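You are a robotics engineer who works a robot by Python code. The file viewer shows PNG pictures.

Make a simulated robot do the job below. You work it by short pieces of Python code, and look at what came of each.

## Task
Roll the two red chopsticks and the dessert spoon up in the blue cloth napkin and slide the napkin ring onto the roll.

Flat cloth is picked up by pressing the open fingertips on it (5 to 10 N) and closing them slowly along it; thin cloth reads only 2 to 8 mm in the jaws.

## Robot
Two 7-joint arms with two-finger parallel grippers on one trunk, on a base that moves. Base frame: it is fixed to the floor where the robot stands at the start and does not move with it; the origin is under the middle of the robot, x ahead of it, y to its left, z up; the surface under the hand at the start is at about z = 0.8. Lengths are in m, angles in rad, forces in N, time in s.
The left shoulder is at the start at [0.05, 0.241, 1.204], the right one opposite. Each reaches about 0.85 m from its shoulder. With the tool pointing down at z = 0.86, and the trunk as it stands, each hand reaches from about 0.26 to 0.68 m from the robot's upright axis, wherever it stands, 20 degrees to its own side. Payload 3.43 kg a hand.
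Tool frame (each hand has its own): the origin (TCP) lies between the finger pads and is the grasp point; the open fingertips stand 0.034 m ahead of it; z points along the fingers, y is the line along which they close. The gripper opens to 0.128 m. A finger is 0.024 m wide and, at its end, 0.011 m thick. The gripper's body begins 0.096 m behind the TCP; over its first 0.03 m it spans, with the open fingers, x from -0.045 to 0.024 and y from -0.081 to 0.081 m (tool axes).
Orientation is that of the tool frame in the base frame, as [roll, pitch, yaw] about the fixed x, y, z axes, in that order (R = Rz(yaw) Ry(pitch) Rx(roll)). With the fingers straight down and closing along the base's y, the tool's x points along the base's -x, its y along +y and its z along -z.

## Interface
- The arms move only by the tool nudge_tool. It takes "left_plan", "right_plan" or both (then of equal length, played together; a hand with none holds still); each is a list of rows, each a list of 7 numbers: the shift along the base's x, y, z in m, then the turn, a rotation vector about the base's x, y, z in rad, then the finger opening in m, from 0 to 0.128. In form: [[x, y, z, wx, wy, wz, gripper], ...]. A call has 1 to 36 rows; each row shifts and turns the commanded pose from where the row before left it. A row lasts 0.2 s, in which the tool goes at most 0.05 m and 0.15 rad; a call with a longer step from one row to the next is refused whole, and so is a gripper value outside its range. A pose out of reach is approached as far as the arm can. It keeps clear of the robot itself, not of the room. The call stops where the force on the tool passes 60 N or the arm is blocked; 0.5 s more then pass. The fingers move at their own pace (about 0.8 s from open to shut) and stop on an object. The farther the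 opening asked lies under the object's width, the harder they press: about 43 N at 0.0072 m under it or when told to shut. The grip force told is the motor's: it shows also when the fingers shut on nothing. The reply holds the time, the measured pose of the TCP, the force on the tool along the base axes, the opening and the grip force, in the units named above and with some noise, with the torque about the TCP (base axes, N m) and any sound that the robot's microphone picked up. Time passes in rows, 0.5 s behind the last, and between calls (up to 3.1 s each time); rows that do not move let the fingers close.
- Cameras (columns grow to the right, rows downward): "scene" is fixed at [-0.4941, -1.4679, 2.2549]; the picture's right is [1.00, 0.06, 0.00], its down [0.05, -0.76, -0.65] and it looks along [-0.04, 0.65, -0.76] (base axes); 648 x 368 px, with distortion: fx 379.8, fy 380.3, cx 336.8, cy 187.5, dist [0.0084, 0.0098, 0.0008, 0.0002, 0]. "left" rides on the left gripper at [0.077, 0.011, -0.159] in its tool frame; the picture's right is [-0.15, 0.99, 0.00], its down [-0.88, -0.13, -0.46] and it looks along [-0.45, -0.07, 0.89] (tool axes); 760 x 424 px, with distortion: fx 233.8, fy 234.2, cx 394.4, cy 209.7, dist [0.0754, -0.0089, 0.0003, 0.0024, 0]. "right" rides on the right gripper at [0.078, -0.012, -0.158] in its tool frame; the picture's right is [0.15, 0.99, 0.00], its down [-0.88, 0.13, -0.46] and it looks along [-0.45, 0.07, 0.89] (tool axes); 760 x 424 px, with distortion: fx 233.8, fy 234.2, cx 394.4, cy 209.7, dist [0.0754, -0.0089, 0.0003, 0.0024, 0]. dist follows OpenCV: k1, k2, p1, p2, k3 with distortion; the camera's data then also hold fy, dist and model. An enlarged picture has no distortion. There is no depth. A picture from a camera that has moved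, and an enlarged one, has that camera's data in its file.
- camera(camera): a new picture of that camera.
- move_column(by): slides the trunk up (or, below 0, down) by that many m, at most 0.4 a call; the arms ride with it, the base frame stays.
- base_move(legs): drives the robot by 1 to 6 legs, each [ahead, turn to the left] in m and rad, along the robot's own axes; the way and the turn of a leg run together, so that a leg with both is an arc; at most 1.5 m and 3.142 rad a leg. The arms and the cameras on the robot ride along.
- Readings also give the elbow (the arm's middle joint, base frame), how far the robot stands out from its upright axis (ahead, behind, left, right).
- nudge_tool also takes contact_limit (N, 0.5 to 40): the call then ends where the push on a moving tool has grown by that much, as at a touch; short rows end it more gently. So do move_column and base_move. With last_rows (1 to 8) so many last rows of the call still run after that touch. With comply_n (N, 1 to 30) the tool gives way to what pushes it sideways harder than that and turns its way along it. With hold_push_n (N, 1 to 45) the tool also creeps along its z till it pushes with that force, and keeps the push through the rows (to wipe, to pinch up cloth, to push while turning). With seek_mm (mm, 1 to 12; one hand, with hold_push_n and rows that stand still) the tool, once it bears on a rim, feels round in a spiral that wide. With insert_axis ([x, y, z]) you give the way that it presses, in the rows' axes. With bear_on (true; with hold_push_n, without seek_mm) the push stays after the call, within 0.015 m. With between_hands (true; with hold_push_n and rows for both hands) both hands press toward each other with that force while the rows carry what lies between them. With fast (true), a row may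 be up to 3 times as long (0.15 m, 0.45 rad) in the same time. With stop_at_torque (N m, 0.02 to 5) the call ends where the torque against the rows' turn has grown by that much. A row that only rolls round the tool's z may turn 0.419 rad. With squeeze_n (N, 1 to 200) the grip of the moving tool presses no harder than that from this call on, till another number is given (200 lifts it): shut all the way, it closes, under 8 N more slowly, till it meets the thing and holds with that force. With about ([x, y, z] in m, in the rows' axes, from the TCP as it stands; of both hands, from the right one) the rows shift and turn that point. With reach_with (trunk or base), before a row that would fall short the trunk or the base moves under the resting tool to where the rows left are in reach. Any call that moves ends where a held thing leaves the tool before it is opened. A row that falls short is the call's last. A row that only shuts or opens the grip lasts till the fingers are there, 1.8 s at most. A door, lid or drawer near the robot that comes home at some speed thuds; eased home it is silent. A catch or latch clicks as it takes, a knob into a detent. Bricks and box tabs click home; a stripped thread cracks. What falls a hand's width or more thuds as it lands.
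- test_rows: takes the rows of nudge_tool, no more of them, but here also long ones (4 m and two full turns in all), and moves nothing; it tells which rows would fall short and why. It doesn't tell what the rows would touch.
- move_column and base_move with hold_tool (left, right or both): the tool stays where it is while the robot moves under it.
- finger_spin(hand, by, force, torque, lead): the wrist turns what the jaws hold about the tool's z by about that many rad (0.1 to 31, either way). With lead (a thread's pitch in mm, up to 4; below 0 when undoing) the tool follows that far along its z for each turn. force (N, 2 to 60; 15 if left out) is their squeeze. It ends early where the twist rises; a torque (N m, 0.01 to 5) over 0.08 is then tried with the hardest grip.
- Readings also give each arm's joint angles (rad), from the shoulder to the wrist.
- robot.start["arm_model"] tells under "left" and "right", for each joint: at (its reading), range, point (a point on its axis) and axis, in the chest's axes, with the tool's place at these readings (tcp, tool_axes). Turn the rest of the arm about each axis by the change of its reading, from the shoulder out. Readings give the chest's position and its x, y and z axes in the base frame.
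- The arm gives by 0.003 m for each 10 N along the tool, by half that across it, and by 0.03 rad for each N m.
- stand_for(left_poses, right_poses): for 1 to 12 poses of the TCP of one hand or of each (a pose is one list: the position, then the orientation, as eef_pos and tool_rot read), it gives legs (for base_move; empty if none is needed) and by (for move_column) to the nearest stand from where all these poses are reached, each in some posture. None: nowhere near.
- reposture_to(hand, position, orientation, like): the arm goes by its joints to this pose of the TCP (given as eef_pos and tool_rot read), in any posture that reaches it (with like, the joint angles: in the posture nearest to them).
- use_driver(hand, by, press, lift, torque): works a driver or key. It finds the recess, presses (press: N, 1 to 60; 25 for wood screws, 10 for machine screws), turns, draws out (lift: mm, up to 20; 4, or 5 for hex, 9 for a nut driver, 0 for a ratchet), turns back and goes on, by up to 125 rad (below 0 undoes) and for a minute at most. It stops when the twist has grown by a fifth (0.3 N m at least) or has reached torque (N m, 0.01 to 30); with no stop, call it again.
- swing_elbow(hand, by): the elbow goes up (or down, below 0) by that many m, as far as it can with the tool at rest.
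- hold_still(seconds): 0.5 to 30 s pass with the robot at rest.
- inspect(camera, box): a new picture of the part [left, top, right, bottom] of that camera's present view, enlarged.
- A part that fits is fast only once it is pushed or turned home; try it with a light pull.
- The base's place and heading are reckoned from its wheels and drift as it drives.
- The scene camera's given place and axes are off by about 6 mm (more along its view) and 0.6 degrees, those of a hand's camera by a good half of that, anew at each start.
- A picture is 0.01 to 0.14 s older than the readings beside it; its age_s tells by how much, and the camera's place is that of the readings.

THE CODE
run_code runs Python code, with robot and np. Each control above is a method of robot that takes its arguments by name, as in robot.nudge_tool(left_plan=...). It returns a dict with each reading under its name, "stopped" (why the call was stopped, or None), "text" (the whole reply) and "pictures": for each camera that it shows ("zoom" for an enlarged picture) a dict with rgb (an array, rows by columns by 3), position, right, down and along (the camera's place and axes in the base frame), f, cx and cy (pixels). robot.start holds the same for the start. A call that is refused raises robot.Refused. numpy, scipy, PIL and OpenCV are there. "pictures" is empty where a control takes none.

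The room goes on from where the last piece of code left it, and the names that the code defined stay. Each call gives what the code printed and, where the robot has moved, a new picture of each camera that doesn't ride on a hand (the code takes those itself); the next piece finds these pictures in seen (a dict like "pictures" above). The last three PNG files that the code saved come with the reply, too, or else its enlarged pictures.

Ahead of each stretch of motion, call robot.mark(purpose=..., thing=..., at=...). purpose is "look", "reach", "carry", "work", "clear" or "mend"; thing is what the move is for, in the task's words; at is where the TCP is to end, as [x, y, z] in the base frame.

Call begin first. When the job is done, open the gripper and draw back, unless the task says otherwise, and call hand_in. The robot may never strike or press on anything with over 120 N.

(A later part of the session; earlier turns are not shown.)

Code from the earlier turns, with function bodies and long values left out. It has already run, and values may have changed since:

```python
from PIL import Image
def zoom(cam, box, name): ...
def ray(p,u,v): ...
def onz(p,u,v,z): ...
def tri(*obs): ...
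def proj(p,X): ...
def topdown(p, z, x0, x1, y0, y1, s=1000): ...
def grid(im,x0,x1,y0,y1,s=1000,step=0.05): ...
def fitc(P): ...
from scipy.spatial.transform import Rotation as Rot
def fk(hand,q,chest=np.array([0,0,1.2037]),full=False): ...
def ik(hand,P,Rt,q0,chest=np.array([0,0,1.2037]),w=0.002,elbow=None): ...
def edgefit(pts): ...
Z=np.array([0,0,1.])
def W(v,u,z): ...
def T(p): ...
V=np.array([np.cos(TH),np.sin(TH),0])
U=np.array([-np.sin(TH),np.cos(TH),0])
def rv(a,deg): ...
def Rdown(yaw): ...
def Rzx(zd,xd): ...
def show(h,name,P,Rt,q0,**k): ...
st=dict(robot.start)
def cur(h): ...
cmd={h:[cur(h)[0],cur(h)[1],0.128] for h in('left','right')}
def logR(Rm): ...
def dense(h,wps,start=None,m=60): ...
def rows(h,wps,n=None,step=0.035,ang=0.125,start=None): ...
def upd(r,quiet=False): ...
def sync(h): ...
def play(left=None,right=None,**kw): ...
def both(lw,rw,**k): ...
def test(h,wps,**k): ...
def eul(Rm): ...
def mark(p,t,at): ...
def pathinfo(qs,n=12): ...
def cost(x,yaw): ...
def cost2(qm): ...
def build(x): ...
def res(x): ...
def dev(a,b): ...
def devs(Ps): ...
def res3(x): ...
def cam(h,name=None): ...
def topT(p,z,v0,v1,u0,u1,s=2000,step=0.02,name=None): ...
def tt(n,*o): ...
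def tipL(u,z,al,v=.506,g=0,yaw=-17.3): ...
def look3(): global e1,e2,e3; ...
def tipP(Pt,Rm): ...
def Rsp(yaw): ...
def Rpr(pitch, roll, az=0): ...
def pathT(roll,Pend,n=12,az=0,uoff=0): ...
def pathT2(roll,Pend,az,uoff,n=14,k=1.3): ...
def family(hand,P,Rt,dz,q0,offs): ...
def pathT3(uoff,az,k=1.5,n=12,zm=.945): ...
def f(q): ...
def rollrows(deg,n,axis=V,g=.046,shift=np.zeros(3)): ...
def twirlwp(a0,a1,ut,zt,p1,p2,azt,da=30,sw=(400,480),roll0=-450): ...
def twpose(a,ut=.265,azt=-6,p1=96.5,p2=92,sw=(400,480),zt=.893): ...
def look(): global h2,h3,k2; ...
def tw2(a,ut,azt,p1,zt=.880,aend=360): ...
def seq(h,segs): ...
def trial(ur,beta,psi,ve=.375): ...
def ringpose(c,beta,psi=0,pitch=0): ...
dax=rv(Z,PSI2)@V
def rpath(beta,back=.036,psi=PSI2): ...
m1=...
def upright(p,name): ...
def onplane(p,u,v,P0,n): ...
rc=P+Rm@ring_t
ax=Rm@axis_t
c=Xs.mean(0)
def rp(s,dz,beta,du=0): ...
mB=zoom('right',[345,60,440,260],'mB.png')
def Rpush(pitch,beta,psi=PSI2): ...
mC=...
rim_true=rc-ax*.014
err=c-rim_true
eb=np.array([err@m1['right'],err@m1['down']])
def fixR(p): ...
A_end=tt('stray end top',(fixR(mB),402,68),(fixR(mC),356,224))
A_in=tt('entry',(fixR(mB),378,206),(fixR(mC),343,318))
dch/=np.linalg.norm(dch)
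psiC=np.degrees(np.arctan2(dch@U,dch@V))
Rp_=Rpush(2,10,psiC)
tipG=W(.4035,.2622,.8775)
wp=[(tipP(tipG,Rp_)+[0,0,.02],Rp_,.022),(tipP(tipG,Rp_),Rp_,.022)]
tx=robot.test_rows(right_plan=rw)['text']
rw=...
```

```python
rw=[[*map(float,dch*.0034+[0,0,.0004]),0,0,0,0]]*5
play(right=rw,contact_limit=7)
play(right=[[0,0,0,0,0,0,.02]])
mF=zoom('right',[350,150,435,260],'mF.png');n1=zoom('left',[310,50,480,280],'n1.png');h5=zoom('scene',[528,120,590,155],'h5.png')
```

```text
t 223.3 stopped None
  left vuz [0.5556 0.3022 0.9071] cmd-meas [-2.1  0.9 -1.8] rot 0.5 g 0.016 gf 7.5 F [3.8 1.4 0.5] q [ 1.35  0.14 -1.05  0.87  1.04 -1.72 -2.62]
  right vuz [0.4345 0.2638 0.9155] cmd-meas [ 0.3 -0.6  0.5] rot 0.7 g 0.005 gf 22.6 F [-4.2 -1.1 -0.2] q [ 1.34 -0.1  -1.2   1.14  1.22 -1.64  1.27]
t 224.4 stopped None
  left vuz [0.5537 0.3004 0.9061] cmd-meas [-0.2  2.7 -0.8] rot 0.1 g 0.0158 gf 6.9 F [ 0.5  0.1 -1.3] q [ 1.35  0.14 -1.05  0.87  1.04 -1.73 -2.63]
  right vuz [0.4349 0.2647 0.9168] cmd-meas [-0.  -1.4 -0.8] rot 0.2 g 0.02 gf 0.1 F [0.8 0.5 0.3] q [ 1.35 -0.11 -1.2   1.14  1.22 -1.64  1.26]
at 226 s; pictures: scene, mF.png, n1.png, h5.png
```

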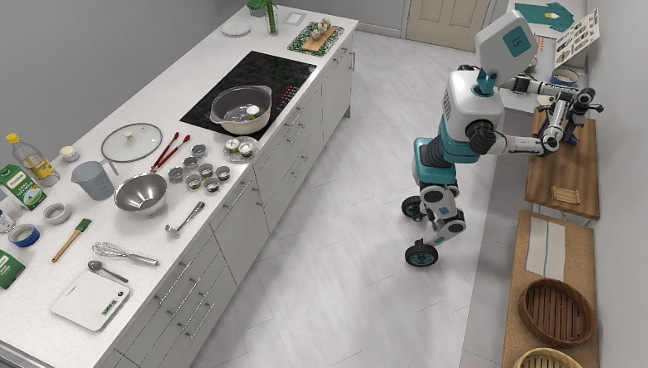

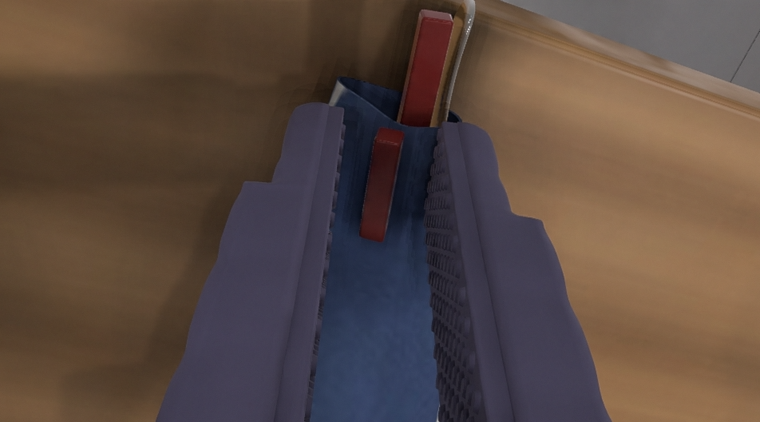

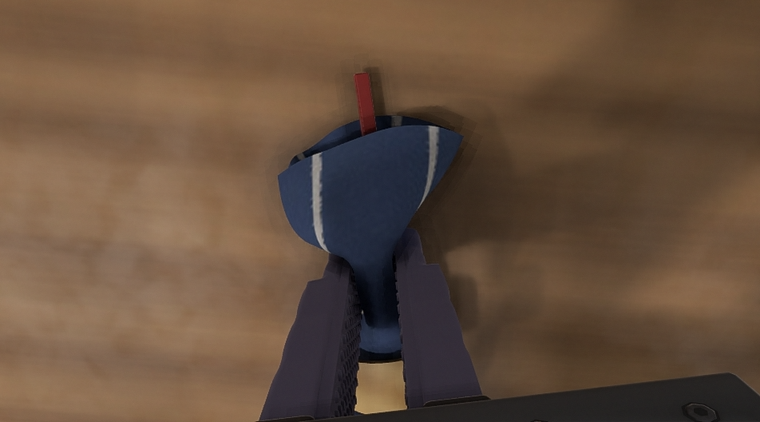

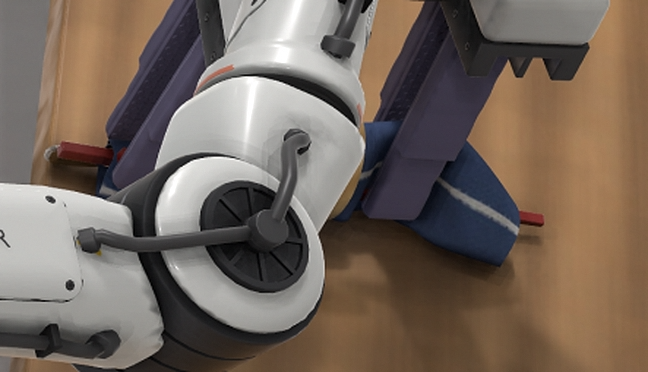

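```python
Pl,Rl,_=cmd['left'];Pr_,Rr_,_=cmd['right']
mark('mend','red chopsticks',W(.64,.325,.90))
a=[[0,0,-.001,0,0,0,g] for g in (.022,.03,.04,.052,.066)]
b=[[*map(float,-dch*.004+[0,0,.005]),0,0,0,g] for g in (.024,.028,.032,.036,.04)]
play(a,b,squeeze_n=200)
mF=zoom('right',[350,150,435,270],'mF.png');n1=zoom('left',[310,50,480,280],'n1.png');h5=zoom('scene',[528,120,590,155],'h5.png')
```

```text
t 228.1 stopped None
  left vuz [0.5539 0.301  0.9006] cmd-meas [-0.4  2.1 -0.3] rot 0.2 g 0.0654 gf 0.0 F [ 0.4 -0.8 -0.1] q [ 1.46  0.18 -1.34  0.87  1.31 -1.6  -2.58]
  right vuz [0.4159 0.2601 0.9385] cmd-meas [-0.5 -1.2  2.5] rot 0.2 g 0.0402 gf 0.1 F [-0.   0.1 -0.1] q [ 1.36 -0.09 -1.18  1.24  1.24 -1.7   1.34]
at 228 s; pictures: scene, mF.png, n1.png, h5.png
```

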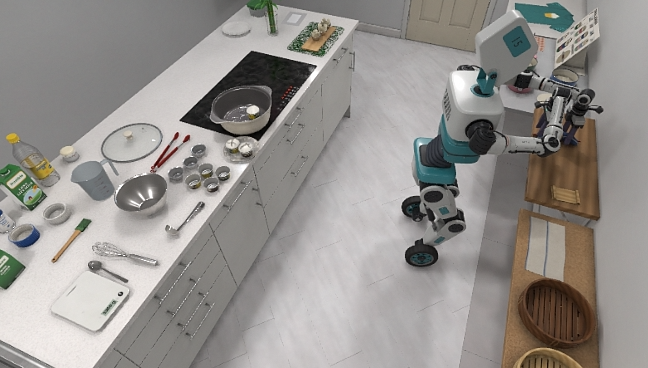

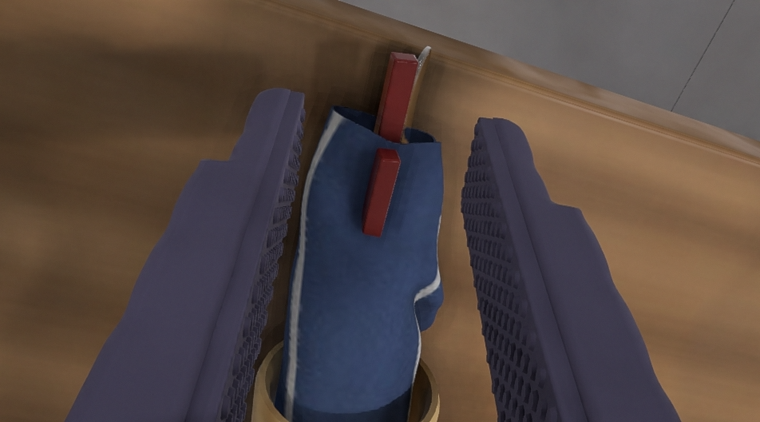

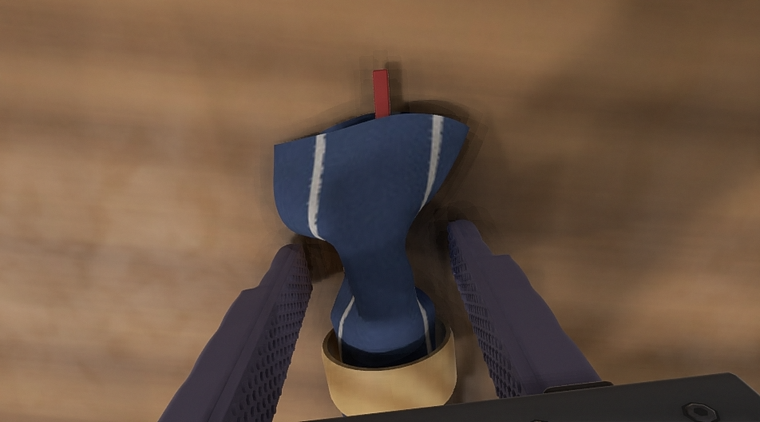

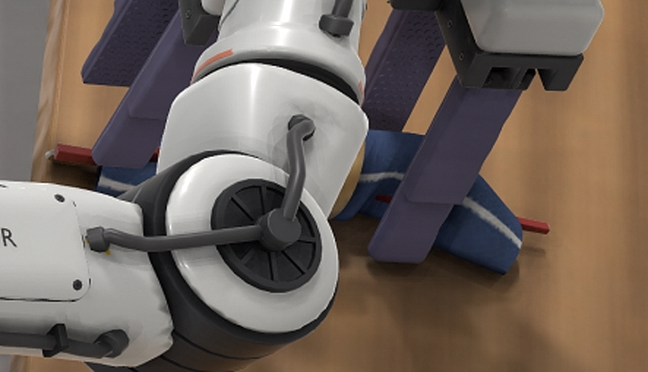

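```python
pl=cam('left','l.png'); pr=cam('right','r.png')
print({h:(np.round(T(cmd[h][0]),4),cmd[h][2]) for h in cmd})
```

```text
{'left': (array([0.5536, 0.3031, 0.9003]), 0.066), 'right': (array([0.4154, 0.2589, 0.941 ]), 0.04)}
at 228 s; pictures: l.png, r.png
```

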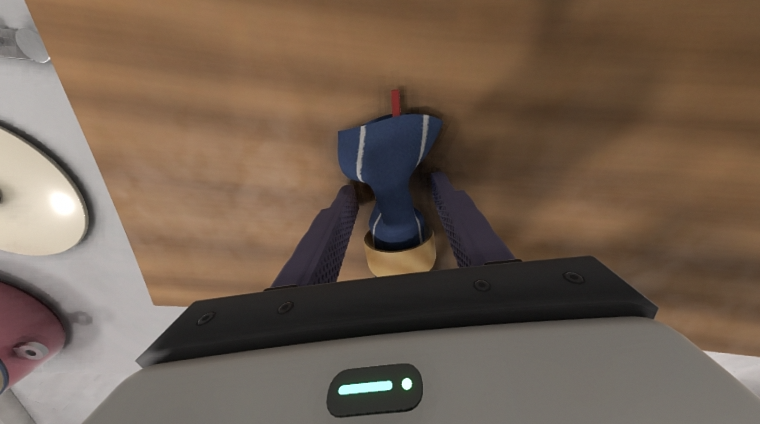

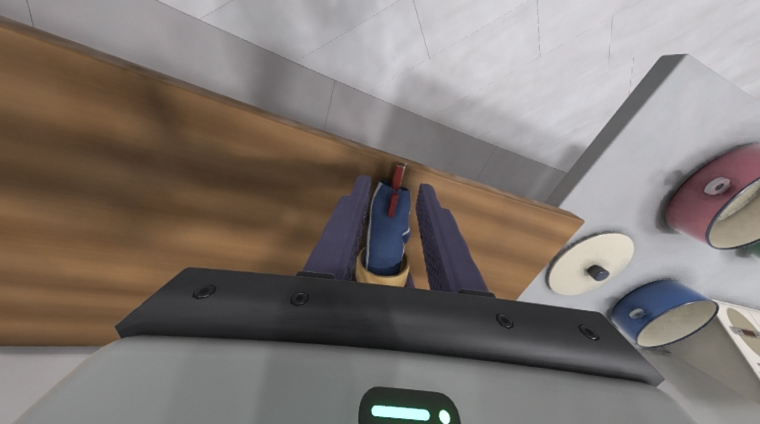

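```python
zl=zoom('left',[320,70,470,290],'zl.png'); zr=zoom('right',[330,150,450,300],'zr.png')
print(zl['rgb'].shape, zr['rgb'].shape)
sc=cam('scene')
print(proj(sc,W(0.52,0.29,0.87)))
a=proj(sc,W(0.52,0.29,0.87))
zs=zoom('scene',[int(a[0]-40),int(a[1]-30),int(a[0]+40),int(a[1]+30)],'zs.png')
```

```text
(422, 760, 3) (422, 760, 3)
[556.8725 142.3374]
at 228 s; pictures: zl.png, zr.png, zs.png
```

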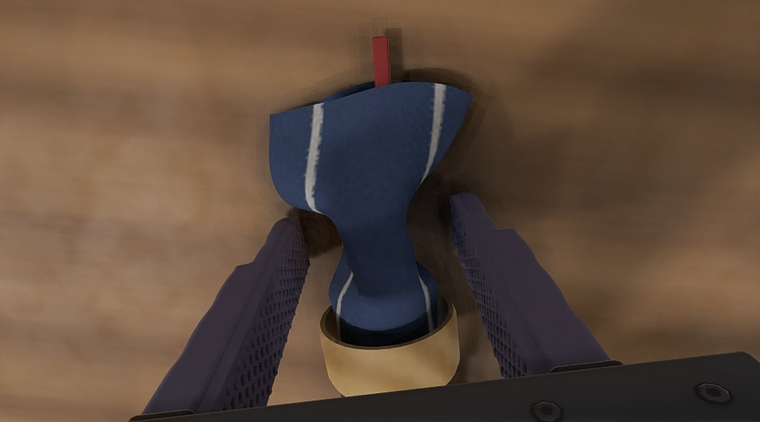

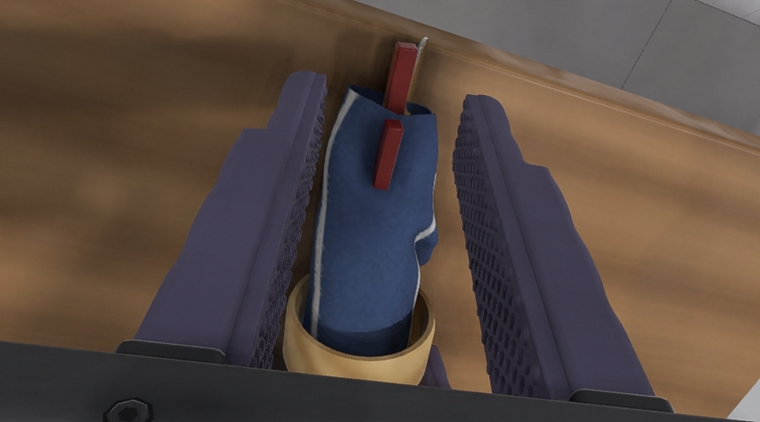

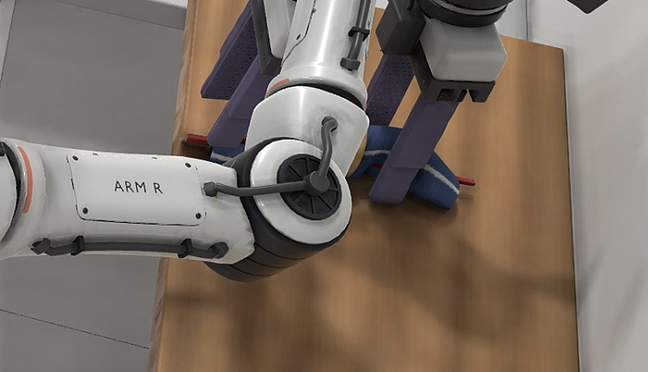

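```python
a=proj(sc,W(0.62,0.32,0.875))
zs2=zoom('scene',[int(a[0]-18),int(a[1]-11),int(a[0]+18),int(a[1]+11)],'zs2.png')
zl2=zoom('left',[340,75,450,140],'zl2.png')
X=tt('tip',(zl,380,38),(zs,474,182))
X2=tt('exit',(zl,383,87),(zs,457,179))
for z in (0.865,0.87,0.875,0.88,0.885): print(z,T(onz(zl,380,38,z)),T(onz(zs,474,182,z)))
print(st['left'] if 'left' in st else st.keys())
```

```text
tip [0.6274 0.3088 0.8959] [0.0046, 0.0046]
exit [0.6131 0.3066 0.8962] [0.004, 0.004]
0.865 [0.6336 0.3081 0.865 ] [0.637  0.3521 0.865 ]
0.87 [0.6333 0.308  0.87  ] [0.6347 0.3453 0.87  ]
0.875 [0.633  0.3079 0.875 ] [0.6324 0.3384 0.875 ]
0.88 [0.6327 0.3078 0.88  ] [0.6301 0.3316 0.88  ]
0.885 [0.6324 0.3077 0.885 ] [0.6278 0.3247 0.885 ]
dict_keys(['stopped', 'text', 'clock', 'left_eef_pos', 'left_tool_rot', 'left_force', 'left_ft_torque', 'left_gripper_width', 'left_gripper_force', 'left_joint angles', 'left_elbow', 'right_eef_pos', 'right_tool_rot', 'right_force', 'right_ft_torque', 'right_gripper_width', 'right_gripper_force', 'right_joint angles', 'right_elbow', 'trunk travel left (down, up)', 'robot x, y, heading', 'stands out', 'chest position', 'chest axes', 'pictures', 'arm_model', "left joints allow a turn about the tool's z of", "right joints allow a turn about the tool's z of", 'stopped in row 8 (left hand)', 'left_mean force', 'right_mean force', 'stopped in row 7 (left hand)', 'stopped in row 6 (left hand)', 'stopped in row 3 (right hand)'])
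at 228 s; pictures: zs2.png, zl2.png
```

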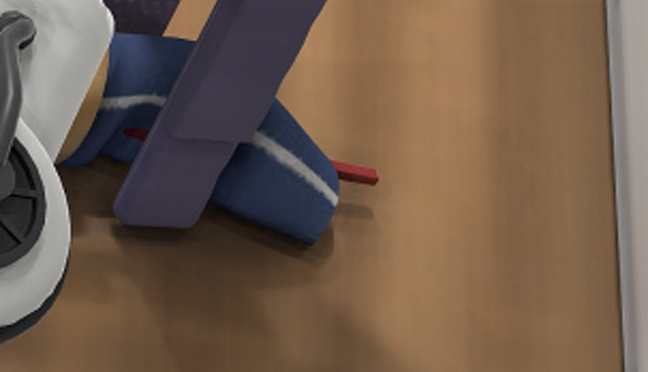

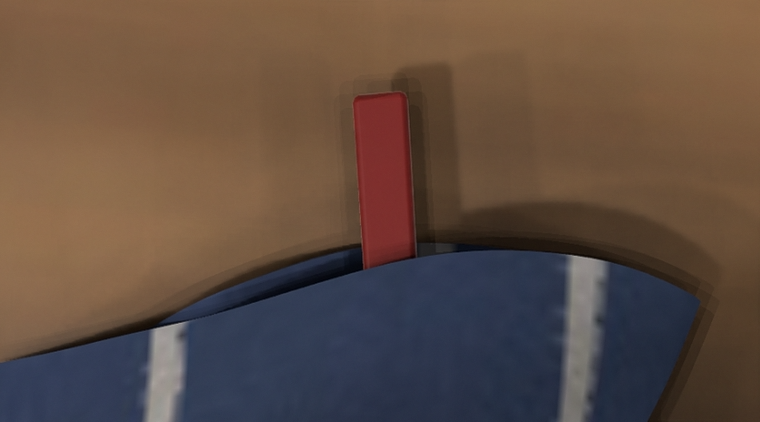

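```python
Pl=np.array(st['left_eef_pos']);Rl=Rot.from_euler('xyz',st['left_tool_rot']).as_matrix();g=st['left_gripper_width']
print(T(Pl),g)
for sy in (-1,1):
  for sx in (-1,1):
    X=Pl+0.034*Rl[:,2]+sy*(g/2+0.011)*Rl[:,1]+sx*0.012*Rl[:,0]
    print(sy,sx,T(X),proj(zs2,X))
im=Image.fromarray(zs2['rgb']).crop((40,40,300,240)).resize((1040,800),Image.BICUBIC);im.save('c.png')
zl3=zoom('left',[360,170,440,280],'zl3.png')
```

```text
[0.5539 0.301  0.9006] 0.0654
-1 -1 [0.5347 0.3416 0.866 ] [ 62.0464 116.7858]
-1 1 [0.5581 0.347  0.8677] [135.9221 120.4492]
1 -1 [0.5545 0.2564 0.8656] [117.3003 288.0447]
1 1 [0.5778 0.2618 0.8673] [193.3421 292.1326]
at 228 s; pictures: c.png, zl3.png
```

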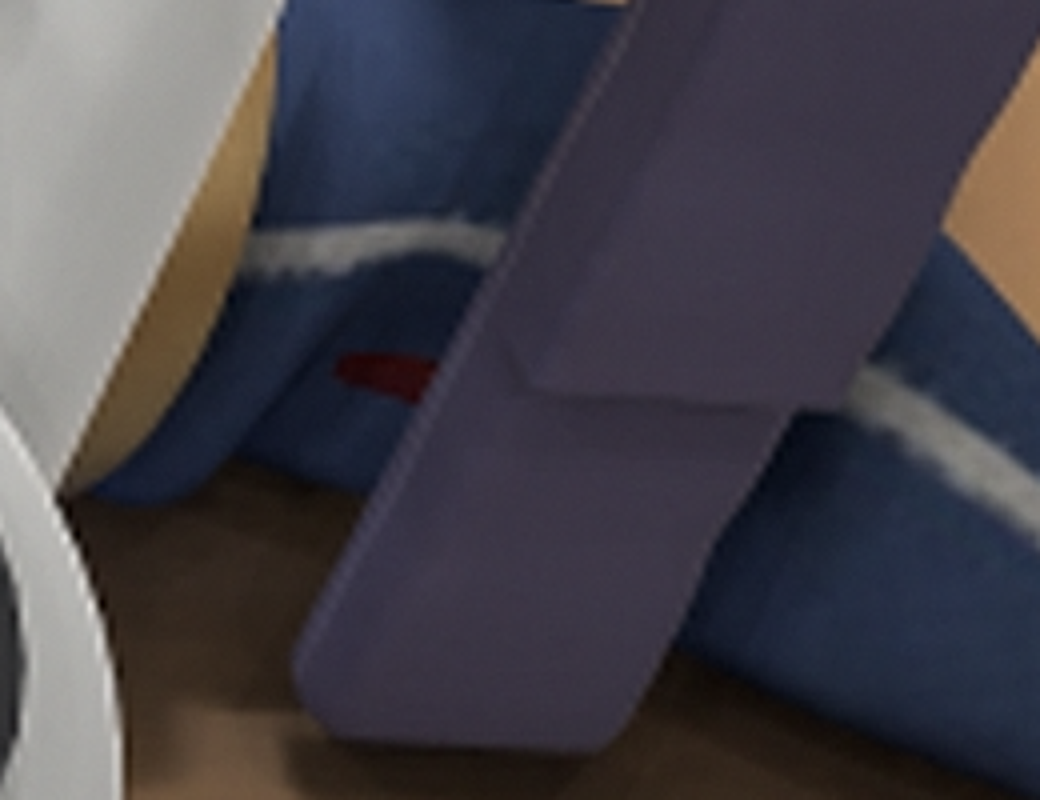

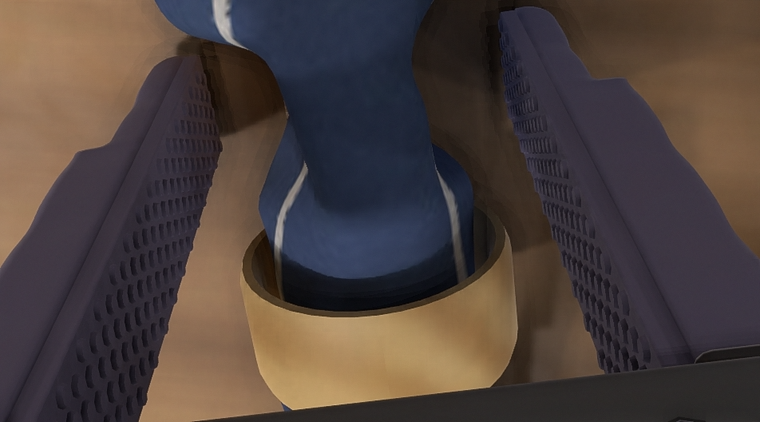

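```python
tipX=tt('tip',(zl2,381,95),(zs2,376,175+65))
exX=tt('exit',(zl2,389,262),(zs2,337,166+65))
for z in (0.868,0.872,0.876,0.88,0.885): print(z,'sliver',T(onz(zs2,135,133+65,z)))
for z in (0.875,0.88,0.885,0.89): print(z,'thick end',T(onz(zr,393,122,z)),'entry',T(onz(zr,382,188,z)),'other end',T(onz(zr,407,44,z)))
d=tipX-exX;print(T(d/np.linalg.norm(d)), T(dch))
print(st['left_joint angles'],st['left_elbow'],st['chest position'],st['trunk travel left (down, up)'])
```

```text
tip [0.6337 0.3079 0.8713] [0.0001, 0.0001]
exit [0.6186 0.305  0.8739] [0.0018, 0.0018]
0.868 sliver [0.5584 0.3038 0.868 ]
0.872 sliver [0.5568 0.2984 0.872 ]
0.876 sliver [0.5552 0.2931 0.876 ]
0.88 sliver [0.5536 0.2877 0.88  ]
0.885 sliver [0.5516 0.2811 0.885 ]
0.875 thick end [0.4325 0.278  0.875 ] entry [0.4604 0.2843 0.875 ] other end [0.403  0.2717 0.875 ]
0.88 thick end [0.4304 0.2763 0.88  ] entry [0.4577 0.2824 0.88  ] other end [0.4016 0.2701 0.88  ]
0.885 thick end [0.4284 0.2745 0.885 ] entry [0.455  0.2805 0.885 ] other end [0.4003 0.2685 0.885 ]
0.89 thick end [0.4263 0.2728 0.89  ] entry [0.4523 0.2787 0.89  ] other end [0.3989 0.2669 0.89  ]
[ 0.9679  0.1898 -0.165 ] [0.975  0.2223 0.    ]
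[1.459, 0.18, -1.337, 0.866, 1.307, -1.604, -2.578] [0.3549, 0.2777, 1.1124] [-0.0005, 0.0008, 1.1436] [-0.315, 0.087]
at 228 s; pictures: none, as the robot has not moved
```

```python
PS=9.0
dst=rv(Z,PS)@V
def cornerP(C,Rm): return C-0.034*Rm[:,2]+0.012*Rm[:,0]
C0=W(0.630,0.3074,0.8638)
print(np.round(T(Rpr(30,0,PS)[:,0]),3),np.round(T(Rpr(30,0,PS)[:,2]),3))
P0,R0,g0=cmd['left']
for th in (22,26,30,34):
    RL=Rpr(th,0,PS)
    for (pi,be) in ((2,10),(20,22)):
        RR=Rpush(pi,be,12.8); PR=tipP(W(0.425,0.268,0.905),RR)
        lw=[(P0+0.04*Z,R0,0.066),(cornerP(C0+0.035*Z,RL),RL,0.024),(cornerP(C0,RL),RL,0.024),(cornerP(C0+0.04*dst,RL),RL,0.024)]
        rw=[(PR,RR,0.04)]*4
        a,b=both(lw,rw)
        print(th,pi,be,len(a),robot.test_rows(left_plan=a,right_plan=b)['text'][:420].replace('\n',' '))
```

```text
[0.855 0.135 0.5  ] [ 0.494  0.078 -0.866]
22 2 10 7 left hand would fall short: row 7 (row 7: the arm would meet the other arm; short by 0.009 m and 0.0 rad; no clear posture reaches the last pose from here; it does with the base 0.1 m ahead and 0.0 to the left and the trunk moved by -0.15; it does with the tool turned by [-0.401, -0.314, -0.14] rad about the base axes; with reach_with the robot looks for a place from which the rows are in reach)
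22 20 22 7 every row is in reach
26 2 10 7 every row is in reach
26 20 22 7 every row is in reach
30 2 10 7 every row is in reach
30 20 22 7 every row is in reach
34 2 10 8 every row is in reach
34 20 22 8 every row is in reach
at 228 s; pictures: scene
```

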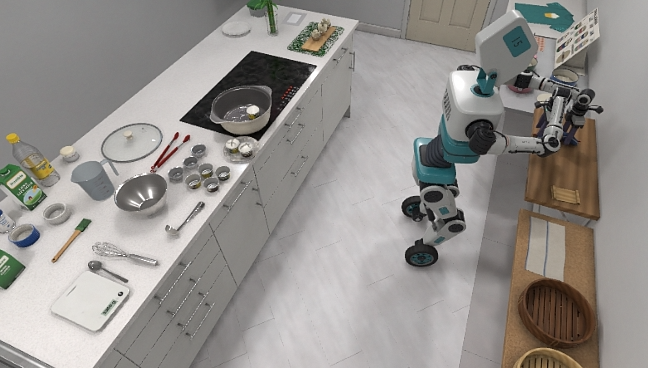

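```python
RL=Rpr(26,0,PS)
RR=Rpush(14,20,12.8); PR=tipP(W(0.428,0.274,0.908),RR)
Ph=cornerP(C0+0.018*Z,RL)
lw=[(P0+0.04*Z+0.004*dst,Rpr(8,0,12),0.06),(cornerP(C0+0.044*Z-0.004*dst,RL),RL,0.026),(Ph,RL,0.022)]
rw=[(PR,RR,0.04)]
a,b=both(lw,rw,step=0.022,ang=0.07)
print(len(a),robot.test_rows(left_plan=a,right_plan=b)['text'][:200])
mark('mend','red chopstick: take its tip to draw it back under the cloth',cornerP(C0,RL))
r=play(left=a,right=b)
print(T(st['left_eef_pos']),T(Ph),st['left_force'],st['left_gripper_width'],T(st['right_eef_pos']),st['right_force'])
zl=zoom('left',[320,110,480,260],'zl.png'); zr=zoom('right',[310,130,470,300],'zr.png')
a=proj(sc,W(0.58,0.315,0.875))
zs2=zoom('scene',[int(a[0]-24),int(a[1]-18),int(a[0]+24),int(a[1]+10)],'zs2.png')
```

```text
8 every row is in reach
t 230.2 stopped None
  left vuz [0.6273 0.306  0.9181] cmd-meas [-1.4  0.8 -0.5] rot 0.1 g 0.0217 gf 0.1 F [-0.4 -0.4  0.2] q [ 1.45  0.22 -1.37  0.98  1.13 -1.27 -2.55]
  right vuz [0.4216 0.2631 0.94  ] cmd-meas [ 0.9 -1.9 -1. ] rot 0.3 g 0.0402 gf 0.1 F [-0.8 -0.3  1.3] q [ 1.29  0.04 -1.2   1.54  1.04 -1.54  1.5 ]
[0.6273 0.306  0.9181] [0.6259 0.3068 0.9176] [-0.5, -0.3, 0.2] 0.0217 [0.4216 0.2631 0.94  ] [-0.8, 0.0, 1.3]
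at 230 s; pictures: scene, zl.png, zr.png, zs2.png
```

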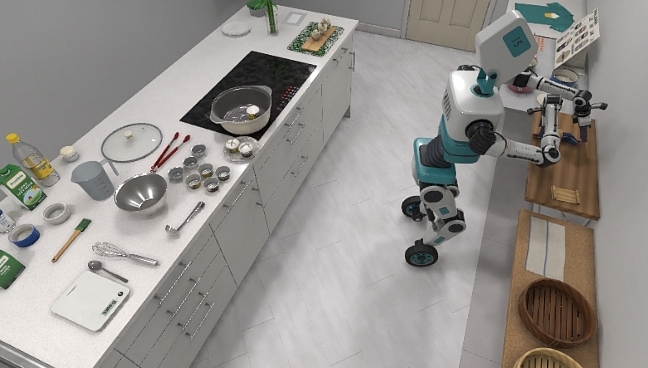

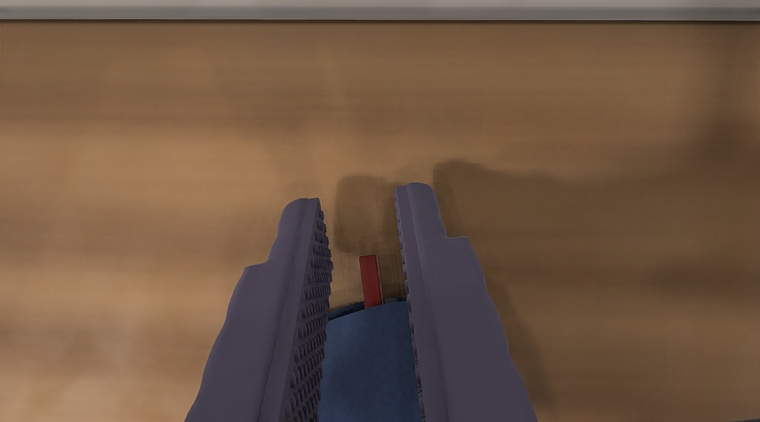

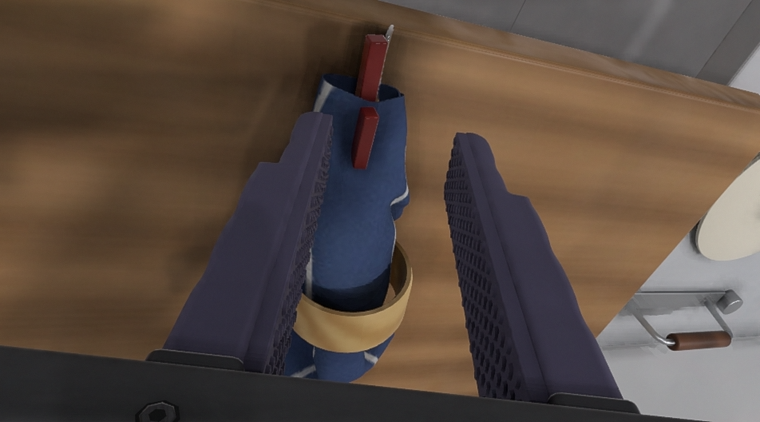

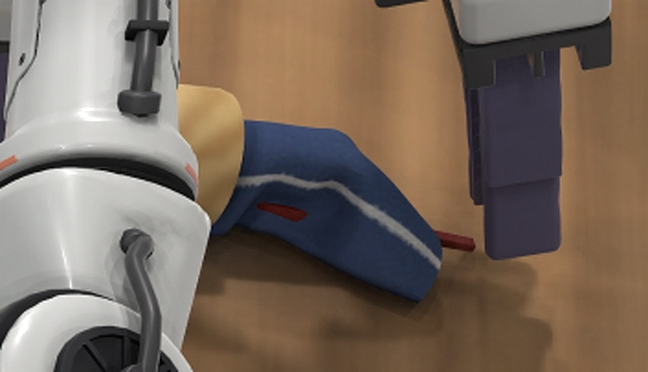

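```python
tip2=tt('tip',(zl2,381,95),(zl,368,256),(zs2,474,243+0))if False else None
print('tip on z',[T(onz(zl,368,256,z)) for z in (0.868,0.872,0.876)])
print('exit',[T(onz(zl,374,305,z)) for z in (0.872,0.88)])
Pl=np.array(st['left_eef_pos']);Rl=Rot.from_euler('xyz',st['left_tool_rot']).as_matrix();g=st['left_gripper_width']
for sy in (-1,1):
  for sx in (-1,1):
    X=Pl+0.034*Rl[:,2]+sy*(g/2)*Rl[:,1]+sx*0.012*Rl[:,0]
    Xo=X+sy*0.011*Rl[:,1]
    print(sy,sx,T(X),proj(zl,X),proj(zs2,Xo))
```

```text
tip on z [array([0.632 , 0.3093, 0.868 ]), array([0.6319, 0.309 , 0.872 ]), array([0.6319, 0.3088, 0.876 ])]
exit [array([0.6156, 0.3066, 0.872 ]), array([0.6161, 0.3062, 0.88  ])]
-1 -1 [0.6296 0.3174 0.8823] [339.7308 262.3562] [470.3277 242.6557]
-1 1 [0.6509 0.3207 0.8928] [326.8732 191.7374] [541.0826 231.4812]
1 -1 [0.633  0.2959 0.8823] [407.2159 253.4158] [489.8137 316.0854]
1 1 [0.6543 0.2993 0.8927] [397.9122 181.8015] [561.6669 305.1685]
at 230 s; pictures: none, as the robot has not moved
```

```python
C1=W(0.6262,0.3080,0.8636)
Pg=cornerP(C1,RL)
a=rows('left',[(Pg,RL,0.016)],n=4)
r=play(left=a,contact_limit=5)
print(r['stopped'])
if not r['stopped']:
    r=play(left=[[0,0,0,0,0,0,0.0]],squeeze_n=14)
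zl=zoom('left',[320,110,480,260],'zl.png')
print(st['left_gripper_width'],st['left_gripper_force'],st['left_force'])
```

```text
t 231.8 stopped None
  left vuz [0.6218 0.3055 0.8999] cmd-meas [ 0.3  1.9 -0.5] rot 0.1 g 0.0203 gf 0.1 F [-0.4  0.5  0.1] q [ 1.42  0.24 -1.38  1.01  1.1  -1.25 -2.52]
  right vuz [0.4216 0.2631 0.94  ] cmd-meas [ 0.9 -1.9 -1. ] rot 0.3 g 0.0402 gf 0.1 F [-0.1  0.6 -0.1] q [ 1.29  0.04 -1.2   1.54  1.05 -1.54  1.5 ]
None
t 233.4 stopped None
  left vuz [0.6219 0.3055 0.8999] cmd-meas [ 0.3  1.8 -0.5] rot 0.1 g 0.0051 gf 14.6 F [ 0.9 -0.2  0.5] q [ 1.42  0.24 -1.38  1.01  1.1  -1.25 -2.52]
  right vuz [0.4216 0.263  0.9399] cmd-meas [ 0.8 -1.8 -0.9] rot 0.3 g 0.0402 gf 0.0 F [0.6 0.2 1.1] q [ 1.29  0.04 -1.2   1.54  1.05 -1.54  1.5 ]
0.0051 14.6 [0.8, -0.5, 0.5]
at 233 s; pictures: scene, zl.png
```

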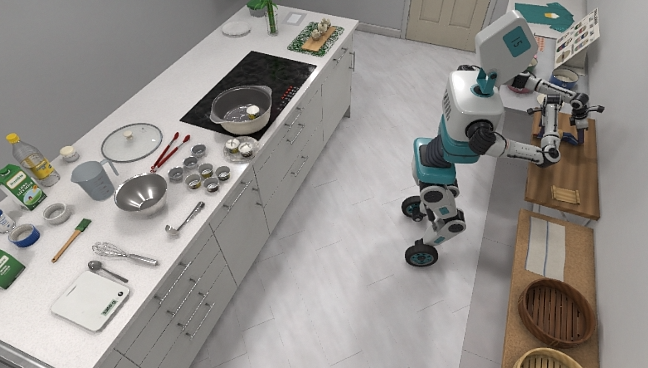

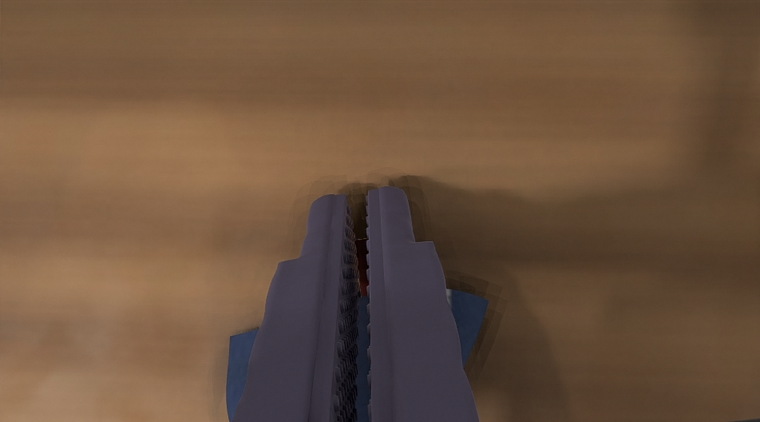

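```python
zr0=zoom('right',[330,130,450,300],'zr0.png')
mark('mend','red chopstick: draw its thick end back under the cloth',cmd['left'][0]+0.036*dst)
a=rows('left',[(cmd['left'][0]+0.014*dst+0.001*Z,RL,0.0)],n=4)
r=play(left=a)
zr=zoom('right',[330,130,450,300],'zr.png')
a=proj(sc,W(0.58,0.315,0.875))
zs3=zoom('scene',[int(a[0]-24),int(a[1]-18),int(a[0]+24),int(a[1]+10)],'zs3.png')
```

```text
t 234.5 stopped None
  left vuz [0.6367 0.3073 0.9005] cmd-meas [-0.7  2.2 -0.1] rot 0.1 g 0.0051 gf 14.8 F [ 0.7 -0.3  0.4] q [ 1.43  0.19 -1.37  0.9   1.12 -1.23 -2.58]
  right vuz [0.4217 0.263  0.9399] cmd-meas [ 0.7 -1.8 -0.9] rot 0.3 g 0.0402 gf 0.1 F [-0.  -0.5 -1.1] q [ 1.29  0.04 -1.2   1.54  1.05 -1.54  1.5 ]
at 235 s; pictures: scene, zr0.png, zr.png, zs3.png
```

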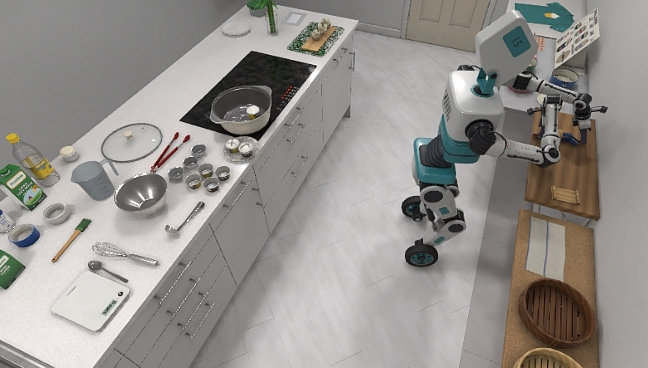

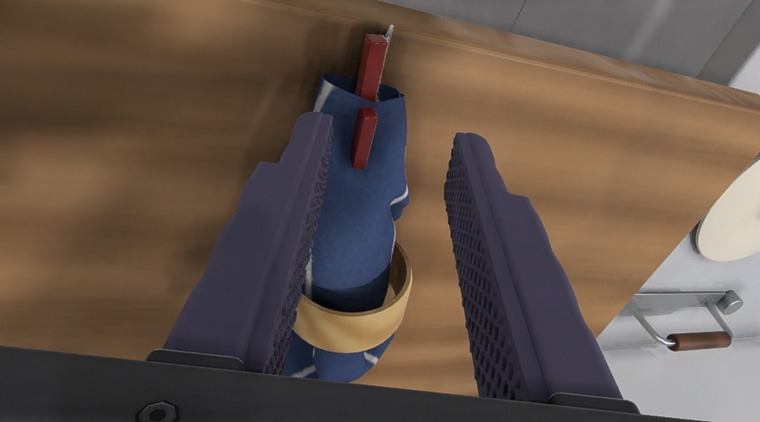

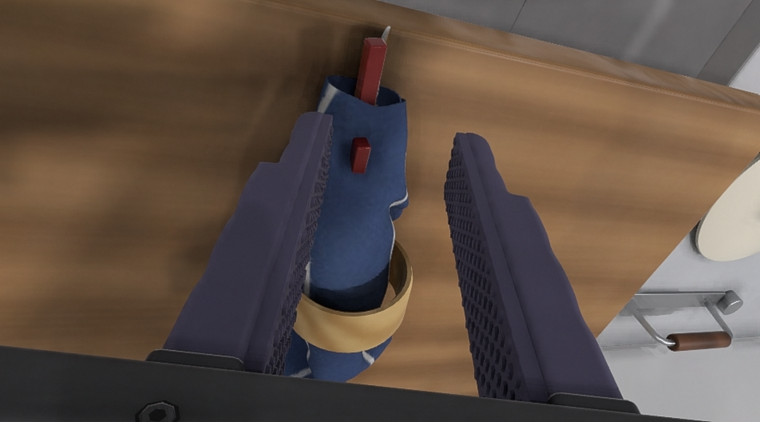

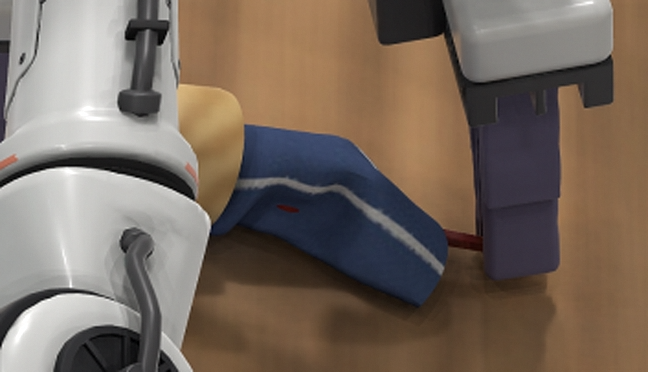

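```python
a=rows('left',[(cmd['left'][0]+0.028*dst+0.001*Z,RL,0.0)],n=6)
t=robot.test_rows(left_plan=a)['text'];print(t[:200])
if 'every row' in t:
    r=play(left=a)
zr=zoom('right',[330,130,450,300],'zr.png')
a=proj(sc,W(0.58,0.315,0.875))
zs3=zoom('scene',[int(a[0]-24),int(a[1]-18),int(a[0]+24),int(a[1]+10)],'zs3.png')
zl=zoom('left',[300,150,500,300],'zl.png')
```

```text
every row is in reach
t 236.3 stopped None
  left vuz [0.6635 0.3125 0.9018] cmd-meas [ 0.1  1.4 -0.4] rot 0.1 g 0.0051 gf 14.9 F [-0.4 -1.  -0.2] q [ 1.45  0.04 -1.34  0.59  1.15 -1.18 -2.74]
  right vuz [0.4216 0.2631 0.94  ] cmd-meas [ 0.9 -1.9 -1. ] rot 0.3 g 0.0402 gf 0.0 F [-0.1  0.5  0.5] q [ 1.29  0.04 -1.2   1.54  1.05 -1.54  1.5 ]
at 236 s; pictures: scene, zr.png, zs3.png, zl.png
```

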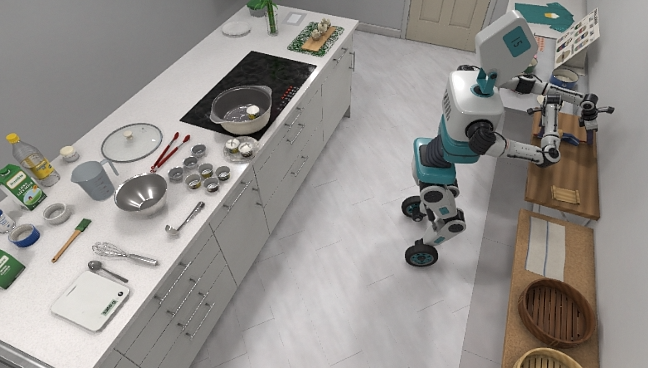

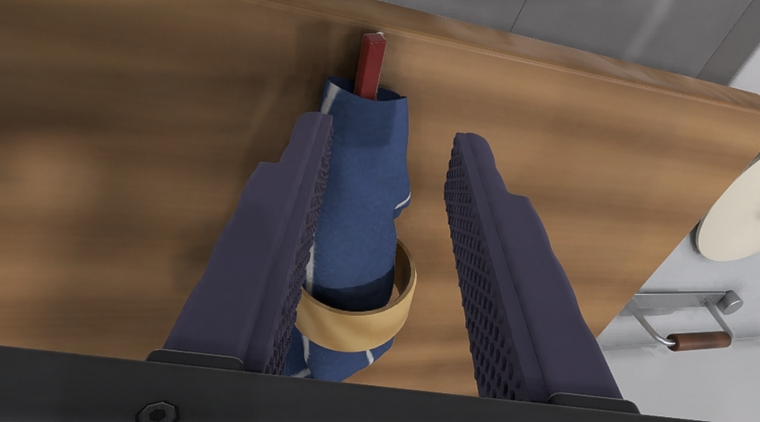

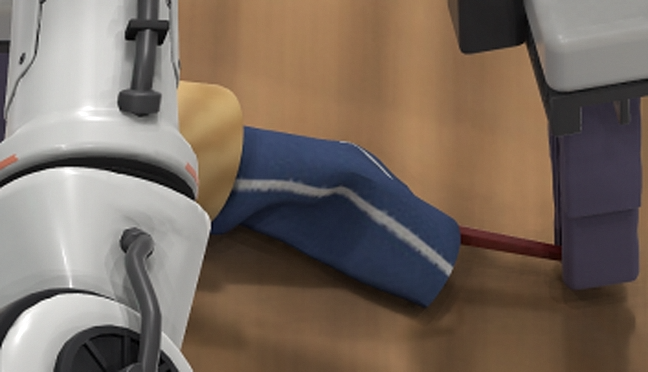

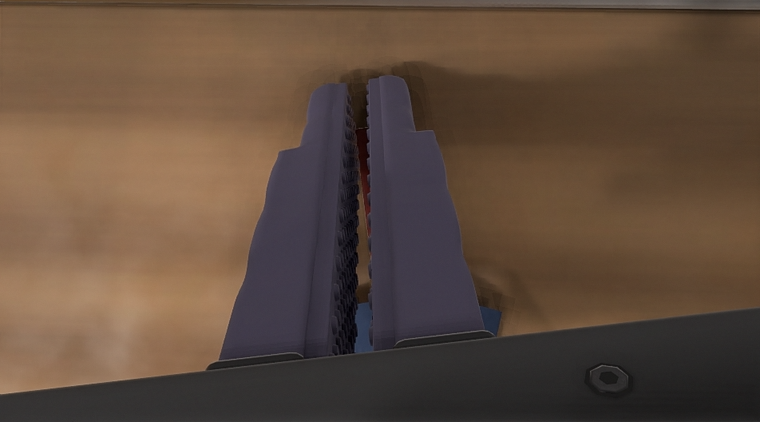

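```python
RL2=Rpr(28,0,PS)
Cg=cmd['left'][0]+0.034*RL[:,2]-0.012*RL[:,0]
mark('mend','red chopstick: slide it back inside the roll',cornerP(Cg-0.043*dst,RL2))
a=rows('left',[(cornerP(Cg-0.004*dst,RL2),RL2,0.0),(cornerP(Cg-0.024*dst,RL2),RL2,0.0)],n=7)
r=play(left=a)
zr=zoom('right',[330,130,450,300],'zr.png')
a=proj(sc,W(0.58,0.315,0.875))
zs3=zoom('scene',[int(a[0]-24),int(a[1]-18),int(a[0]+24),int(a[1]+10)],'zs3.png')
```

```text
t 238.1 stopped None
  left vuz [0.6382 0.309  0.9016] cmd-meas [ 0.5  0.9 -0.3] rot 0.1 g 0.0051 gf 14.3 F [ 0.1 -0.5  0.7] q [ 1.42  0.21 -1.36  0.94  1.08 -1.21 -2.56]
  right vuz [0.4216 0.2631 0.9399] cmd-meas [ 0.9 -1.9 -0.9] rot 0.3 g 0.0402 gf 0.1 F [-0.3  0.4 -0.3] q [ 1.29  0.04 -1.2   1.54  1.05 -1.54  1.5 ]
at 239 s; pictures: scene, zr.png, zs3.png
```

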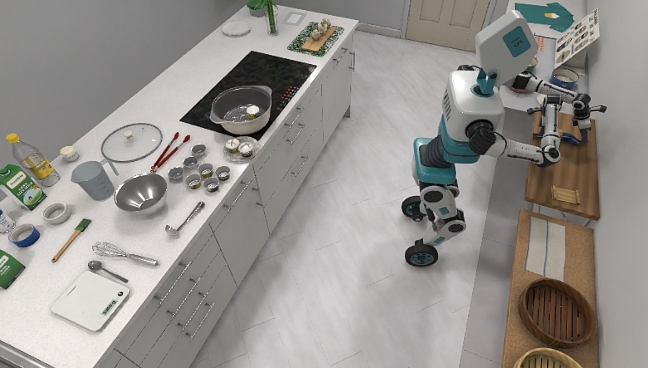

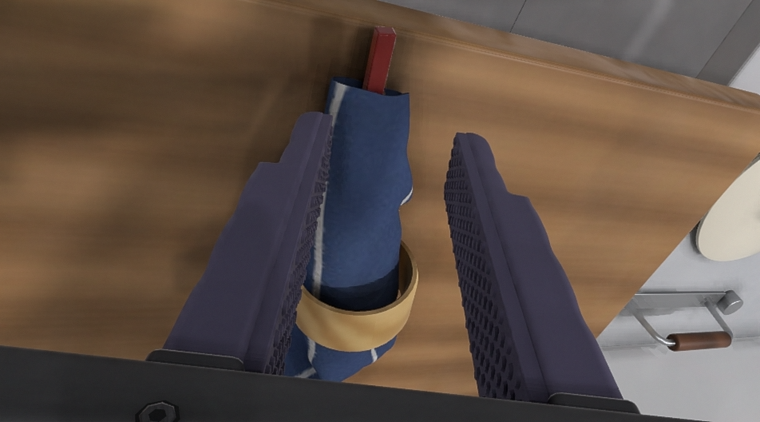

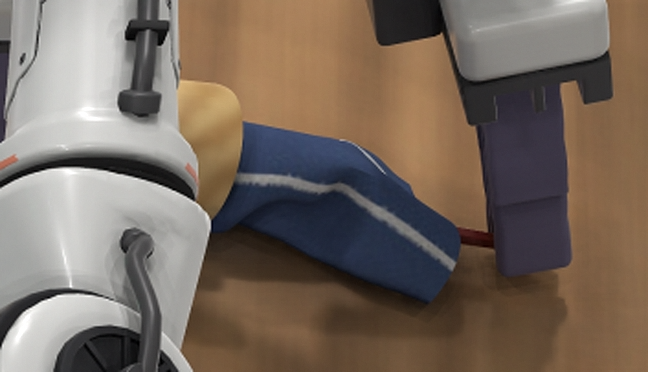

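```python
a=rows('left',[(cornerP(Cg-0.040*dst-0.001*Z,RL2),RL2,0.0)],n=5)
r=play(left=a)
zr=zoom('right',[330,130,450,300],'zr.png')
a=proj(sc,W(0.58,0.315,0.875))
zs3=zoom('scene',[int(a[0]-24),int(a[1]-18),int(a[0]+24),int(a[1]+10)],'zs3.png')
zr2=zoom('right',[365,125,425,185],'zr2.png')
```

```text
t 239.9 stopped None
  left vuz [0.6225 0.305  0.9004] cmd-meas [ 0.4  2.5 -0.1] rot 0.1 g 0.0051 gf 15.0 F [-0.3  0.4 -0.4] q [ 1.42  0.27 -1.4   1.06  1.09 -1.22 -2.49]
  right vuz [0.4216 0.2631 0.9399] cmd-meas [ 0.9 -1.9 -0.9] rot 0.3 g 0.0402 gf 0.0 F [-0.3  0.4  0.2] q [ 1.29  0.04 -1.2   1.54  1.04 -1.54  1.5 ]
at 240 s; pictures: scene, zr.png, zs3.png, zr2.png
```

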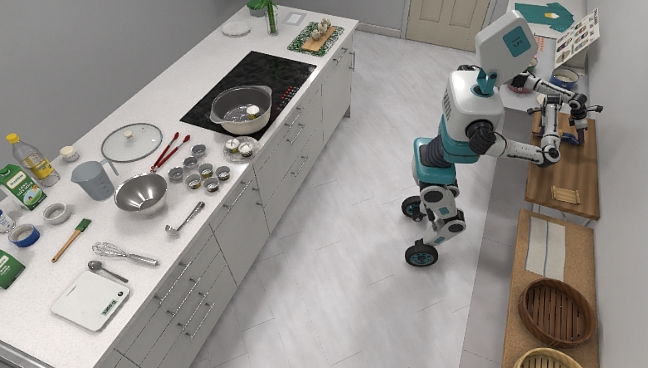

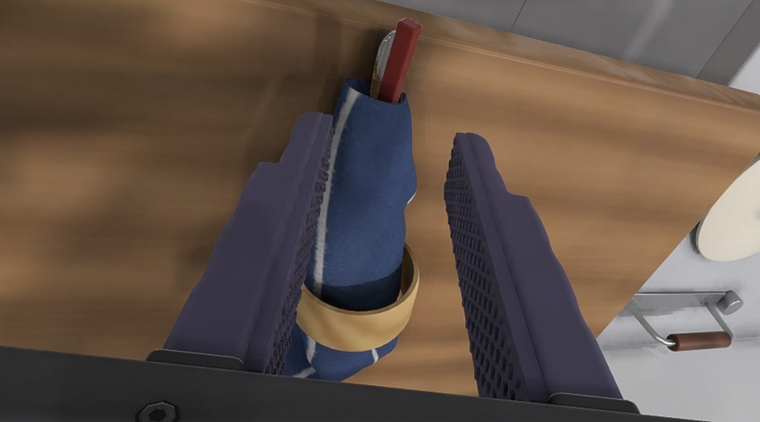

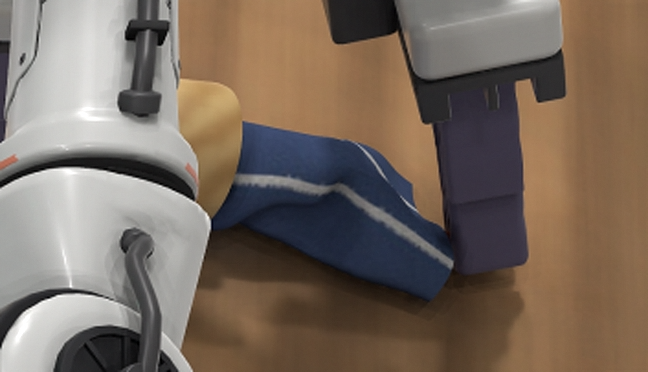

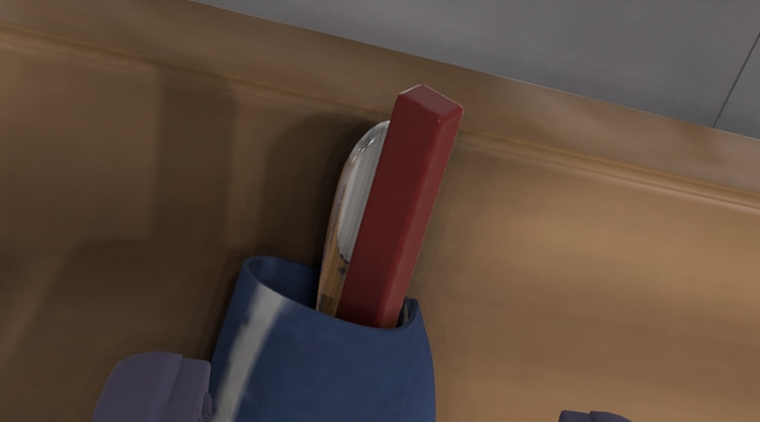

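```python
a=proj(sc,W(0.425,0.28,0.875))
zs4=zoom('scene',[int(a[0]-18),int(a[1]-14),int(a[0]+18),int(a[1]+7)],'zs4.png')
for z in (0.866,0.872,0.878,0.884,0.89): print(z,'chop end',T(onz(zr2,428,104,z)),'spoon end',T(onz(zr2,392,121,z)),'cloth edge top',T(onz(zr2,365,326,z)))
Pl=np.array(st['right_eef_pos']);Rl=Rot.from_euler('xyz',st['right_tool_rot']).as_matrix();g=st['right_gripper_width']
for sy in (-1,1):
  for sx in (-1,1):
    X=Pl+0.034*Rl[:,2]+sy*(g/2+0.011)*Rl[:,1]+sx*0.012*Rl[:,0]
    print(sy,sx,T(X),proj(zs4,X))
```

```text
0.866 chop end [0.3982 0.2866 0.866 ] spoon end [0.4016 0.2825 0.866 ] cloth edge top [0.4331 0.2906 0.866 ]
0.872 chop end [0.3959 0.2835 0.872 ] spoon end [0.3993 0.2795 0.872 ] cloth edge top [0.4298 0.2873 0.872 ]
0.878 chop end [0.3937 0.2803 0.878 ] spoon end [0.3969 0.2764 0.878 ] cloth edge top [0.4265 0.284  0.878 ]
0.884 chop end [0.3915 0.2771 0.884 ] spoon end [0.3946 0.2734 0.884 ] cloth edge top [0.4232 0.2807 0.884 ]
0.89 chop end [0.3892 0.274  0.89  ] spoon end [0.3922 0.2703 0.89  ] cloth edge top [0.4199 0.2774 0.89  ]
-1 -1 [0.4451 0.2489 0.901 ] [415.1369 259.2719]
-1 1 [0.422  0.2456 0.8956] [336.3135 259.8121]
1 -1 [0.4321 0.306  0.9221] [408.4377  99.8556]
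1 1 [0.4089 0.3027 0.9167] [330.4786 101.0001]
at 240 s; pictures: zs4.png
```

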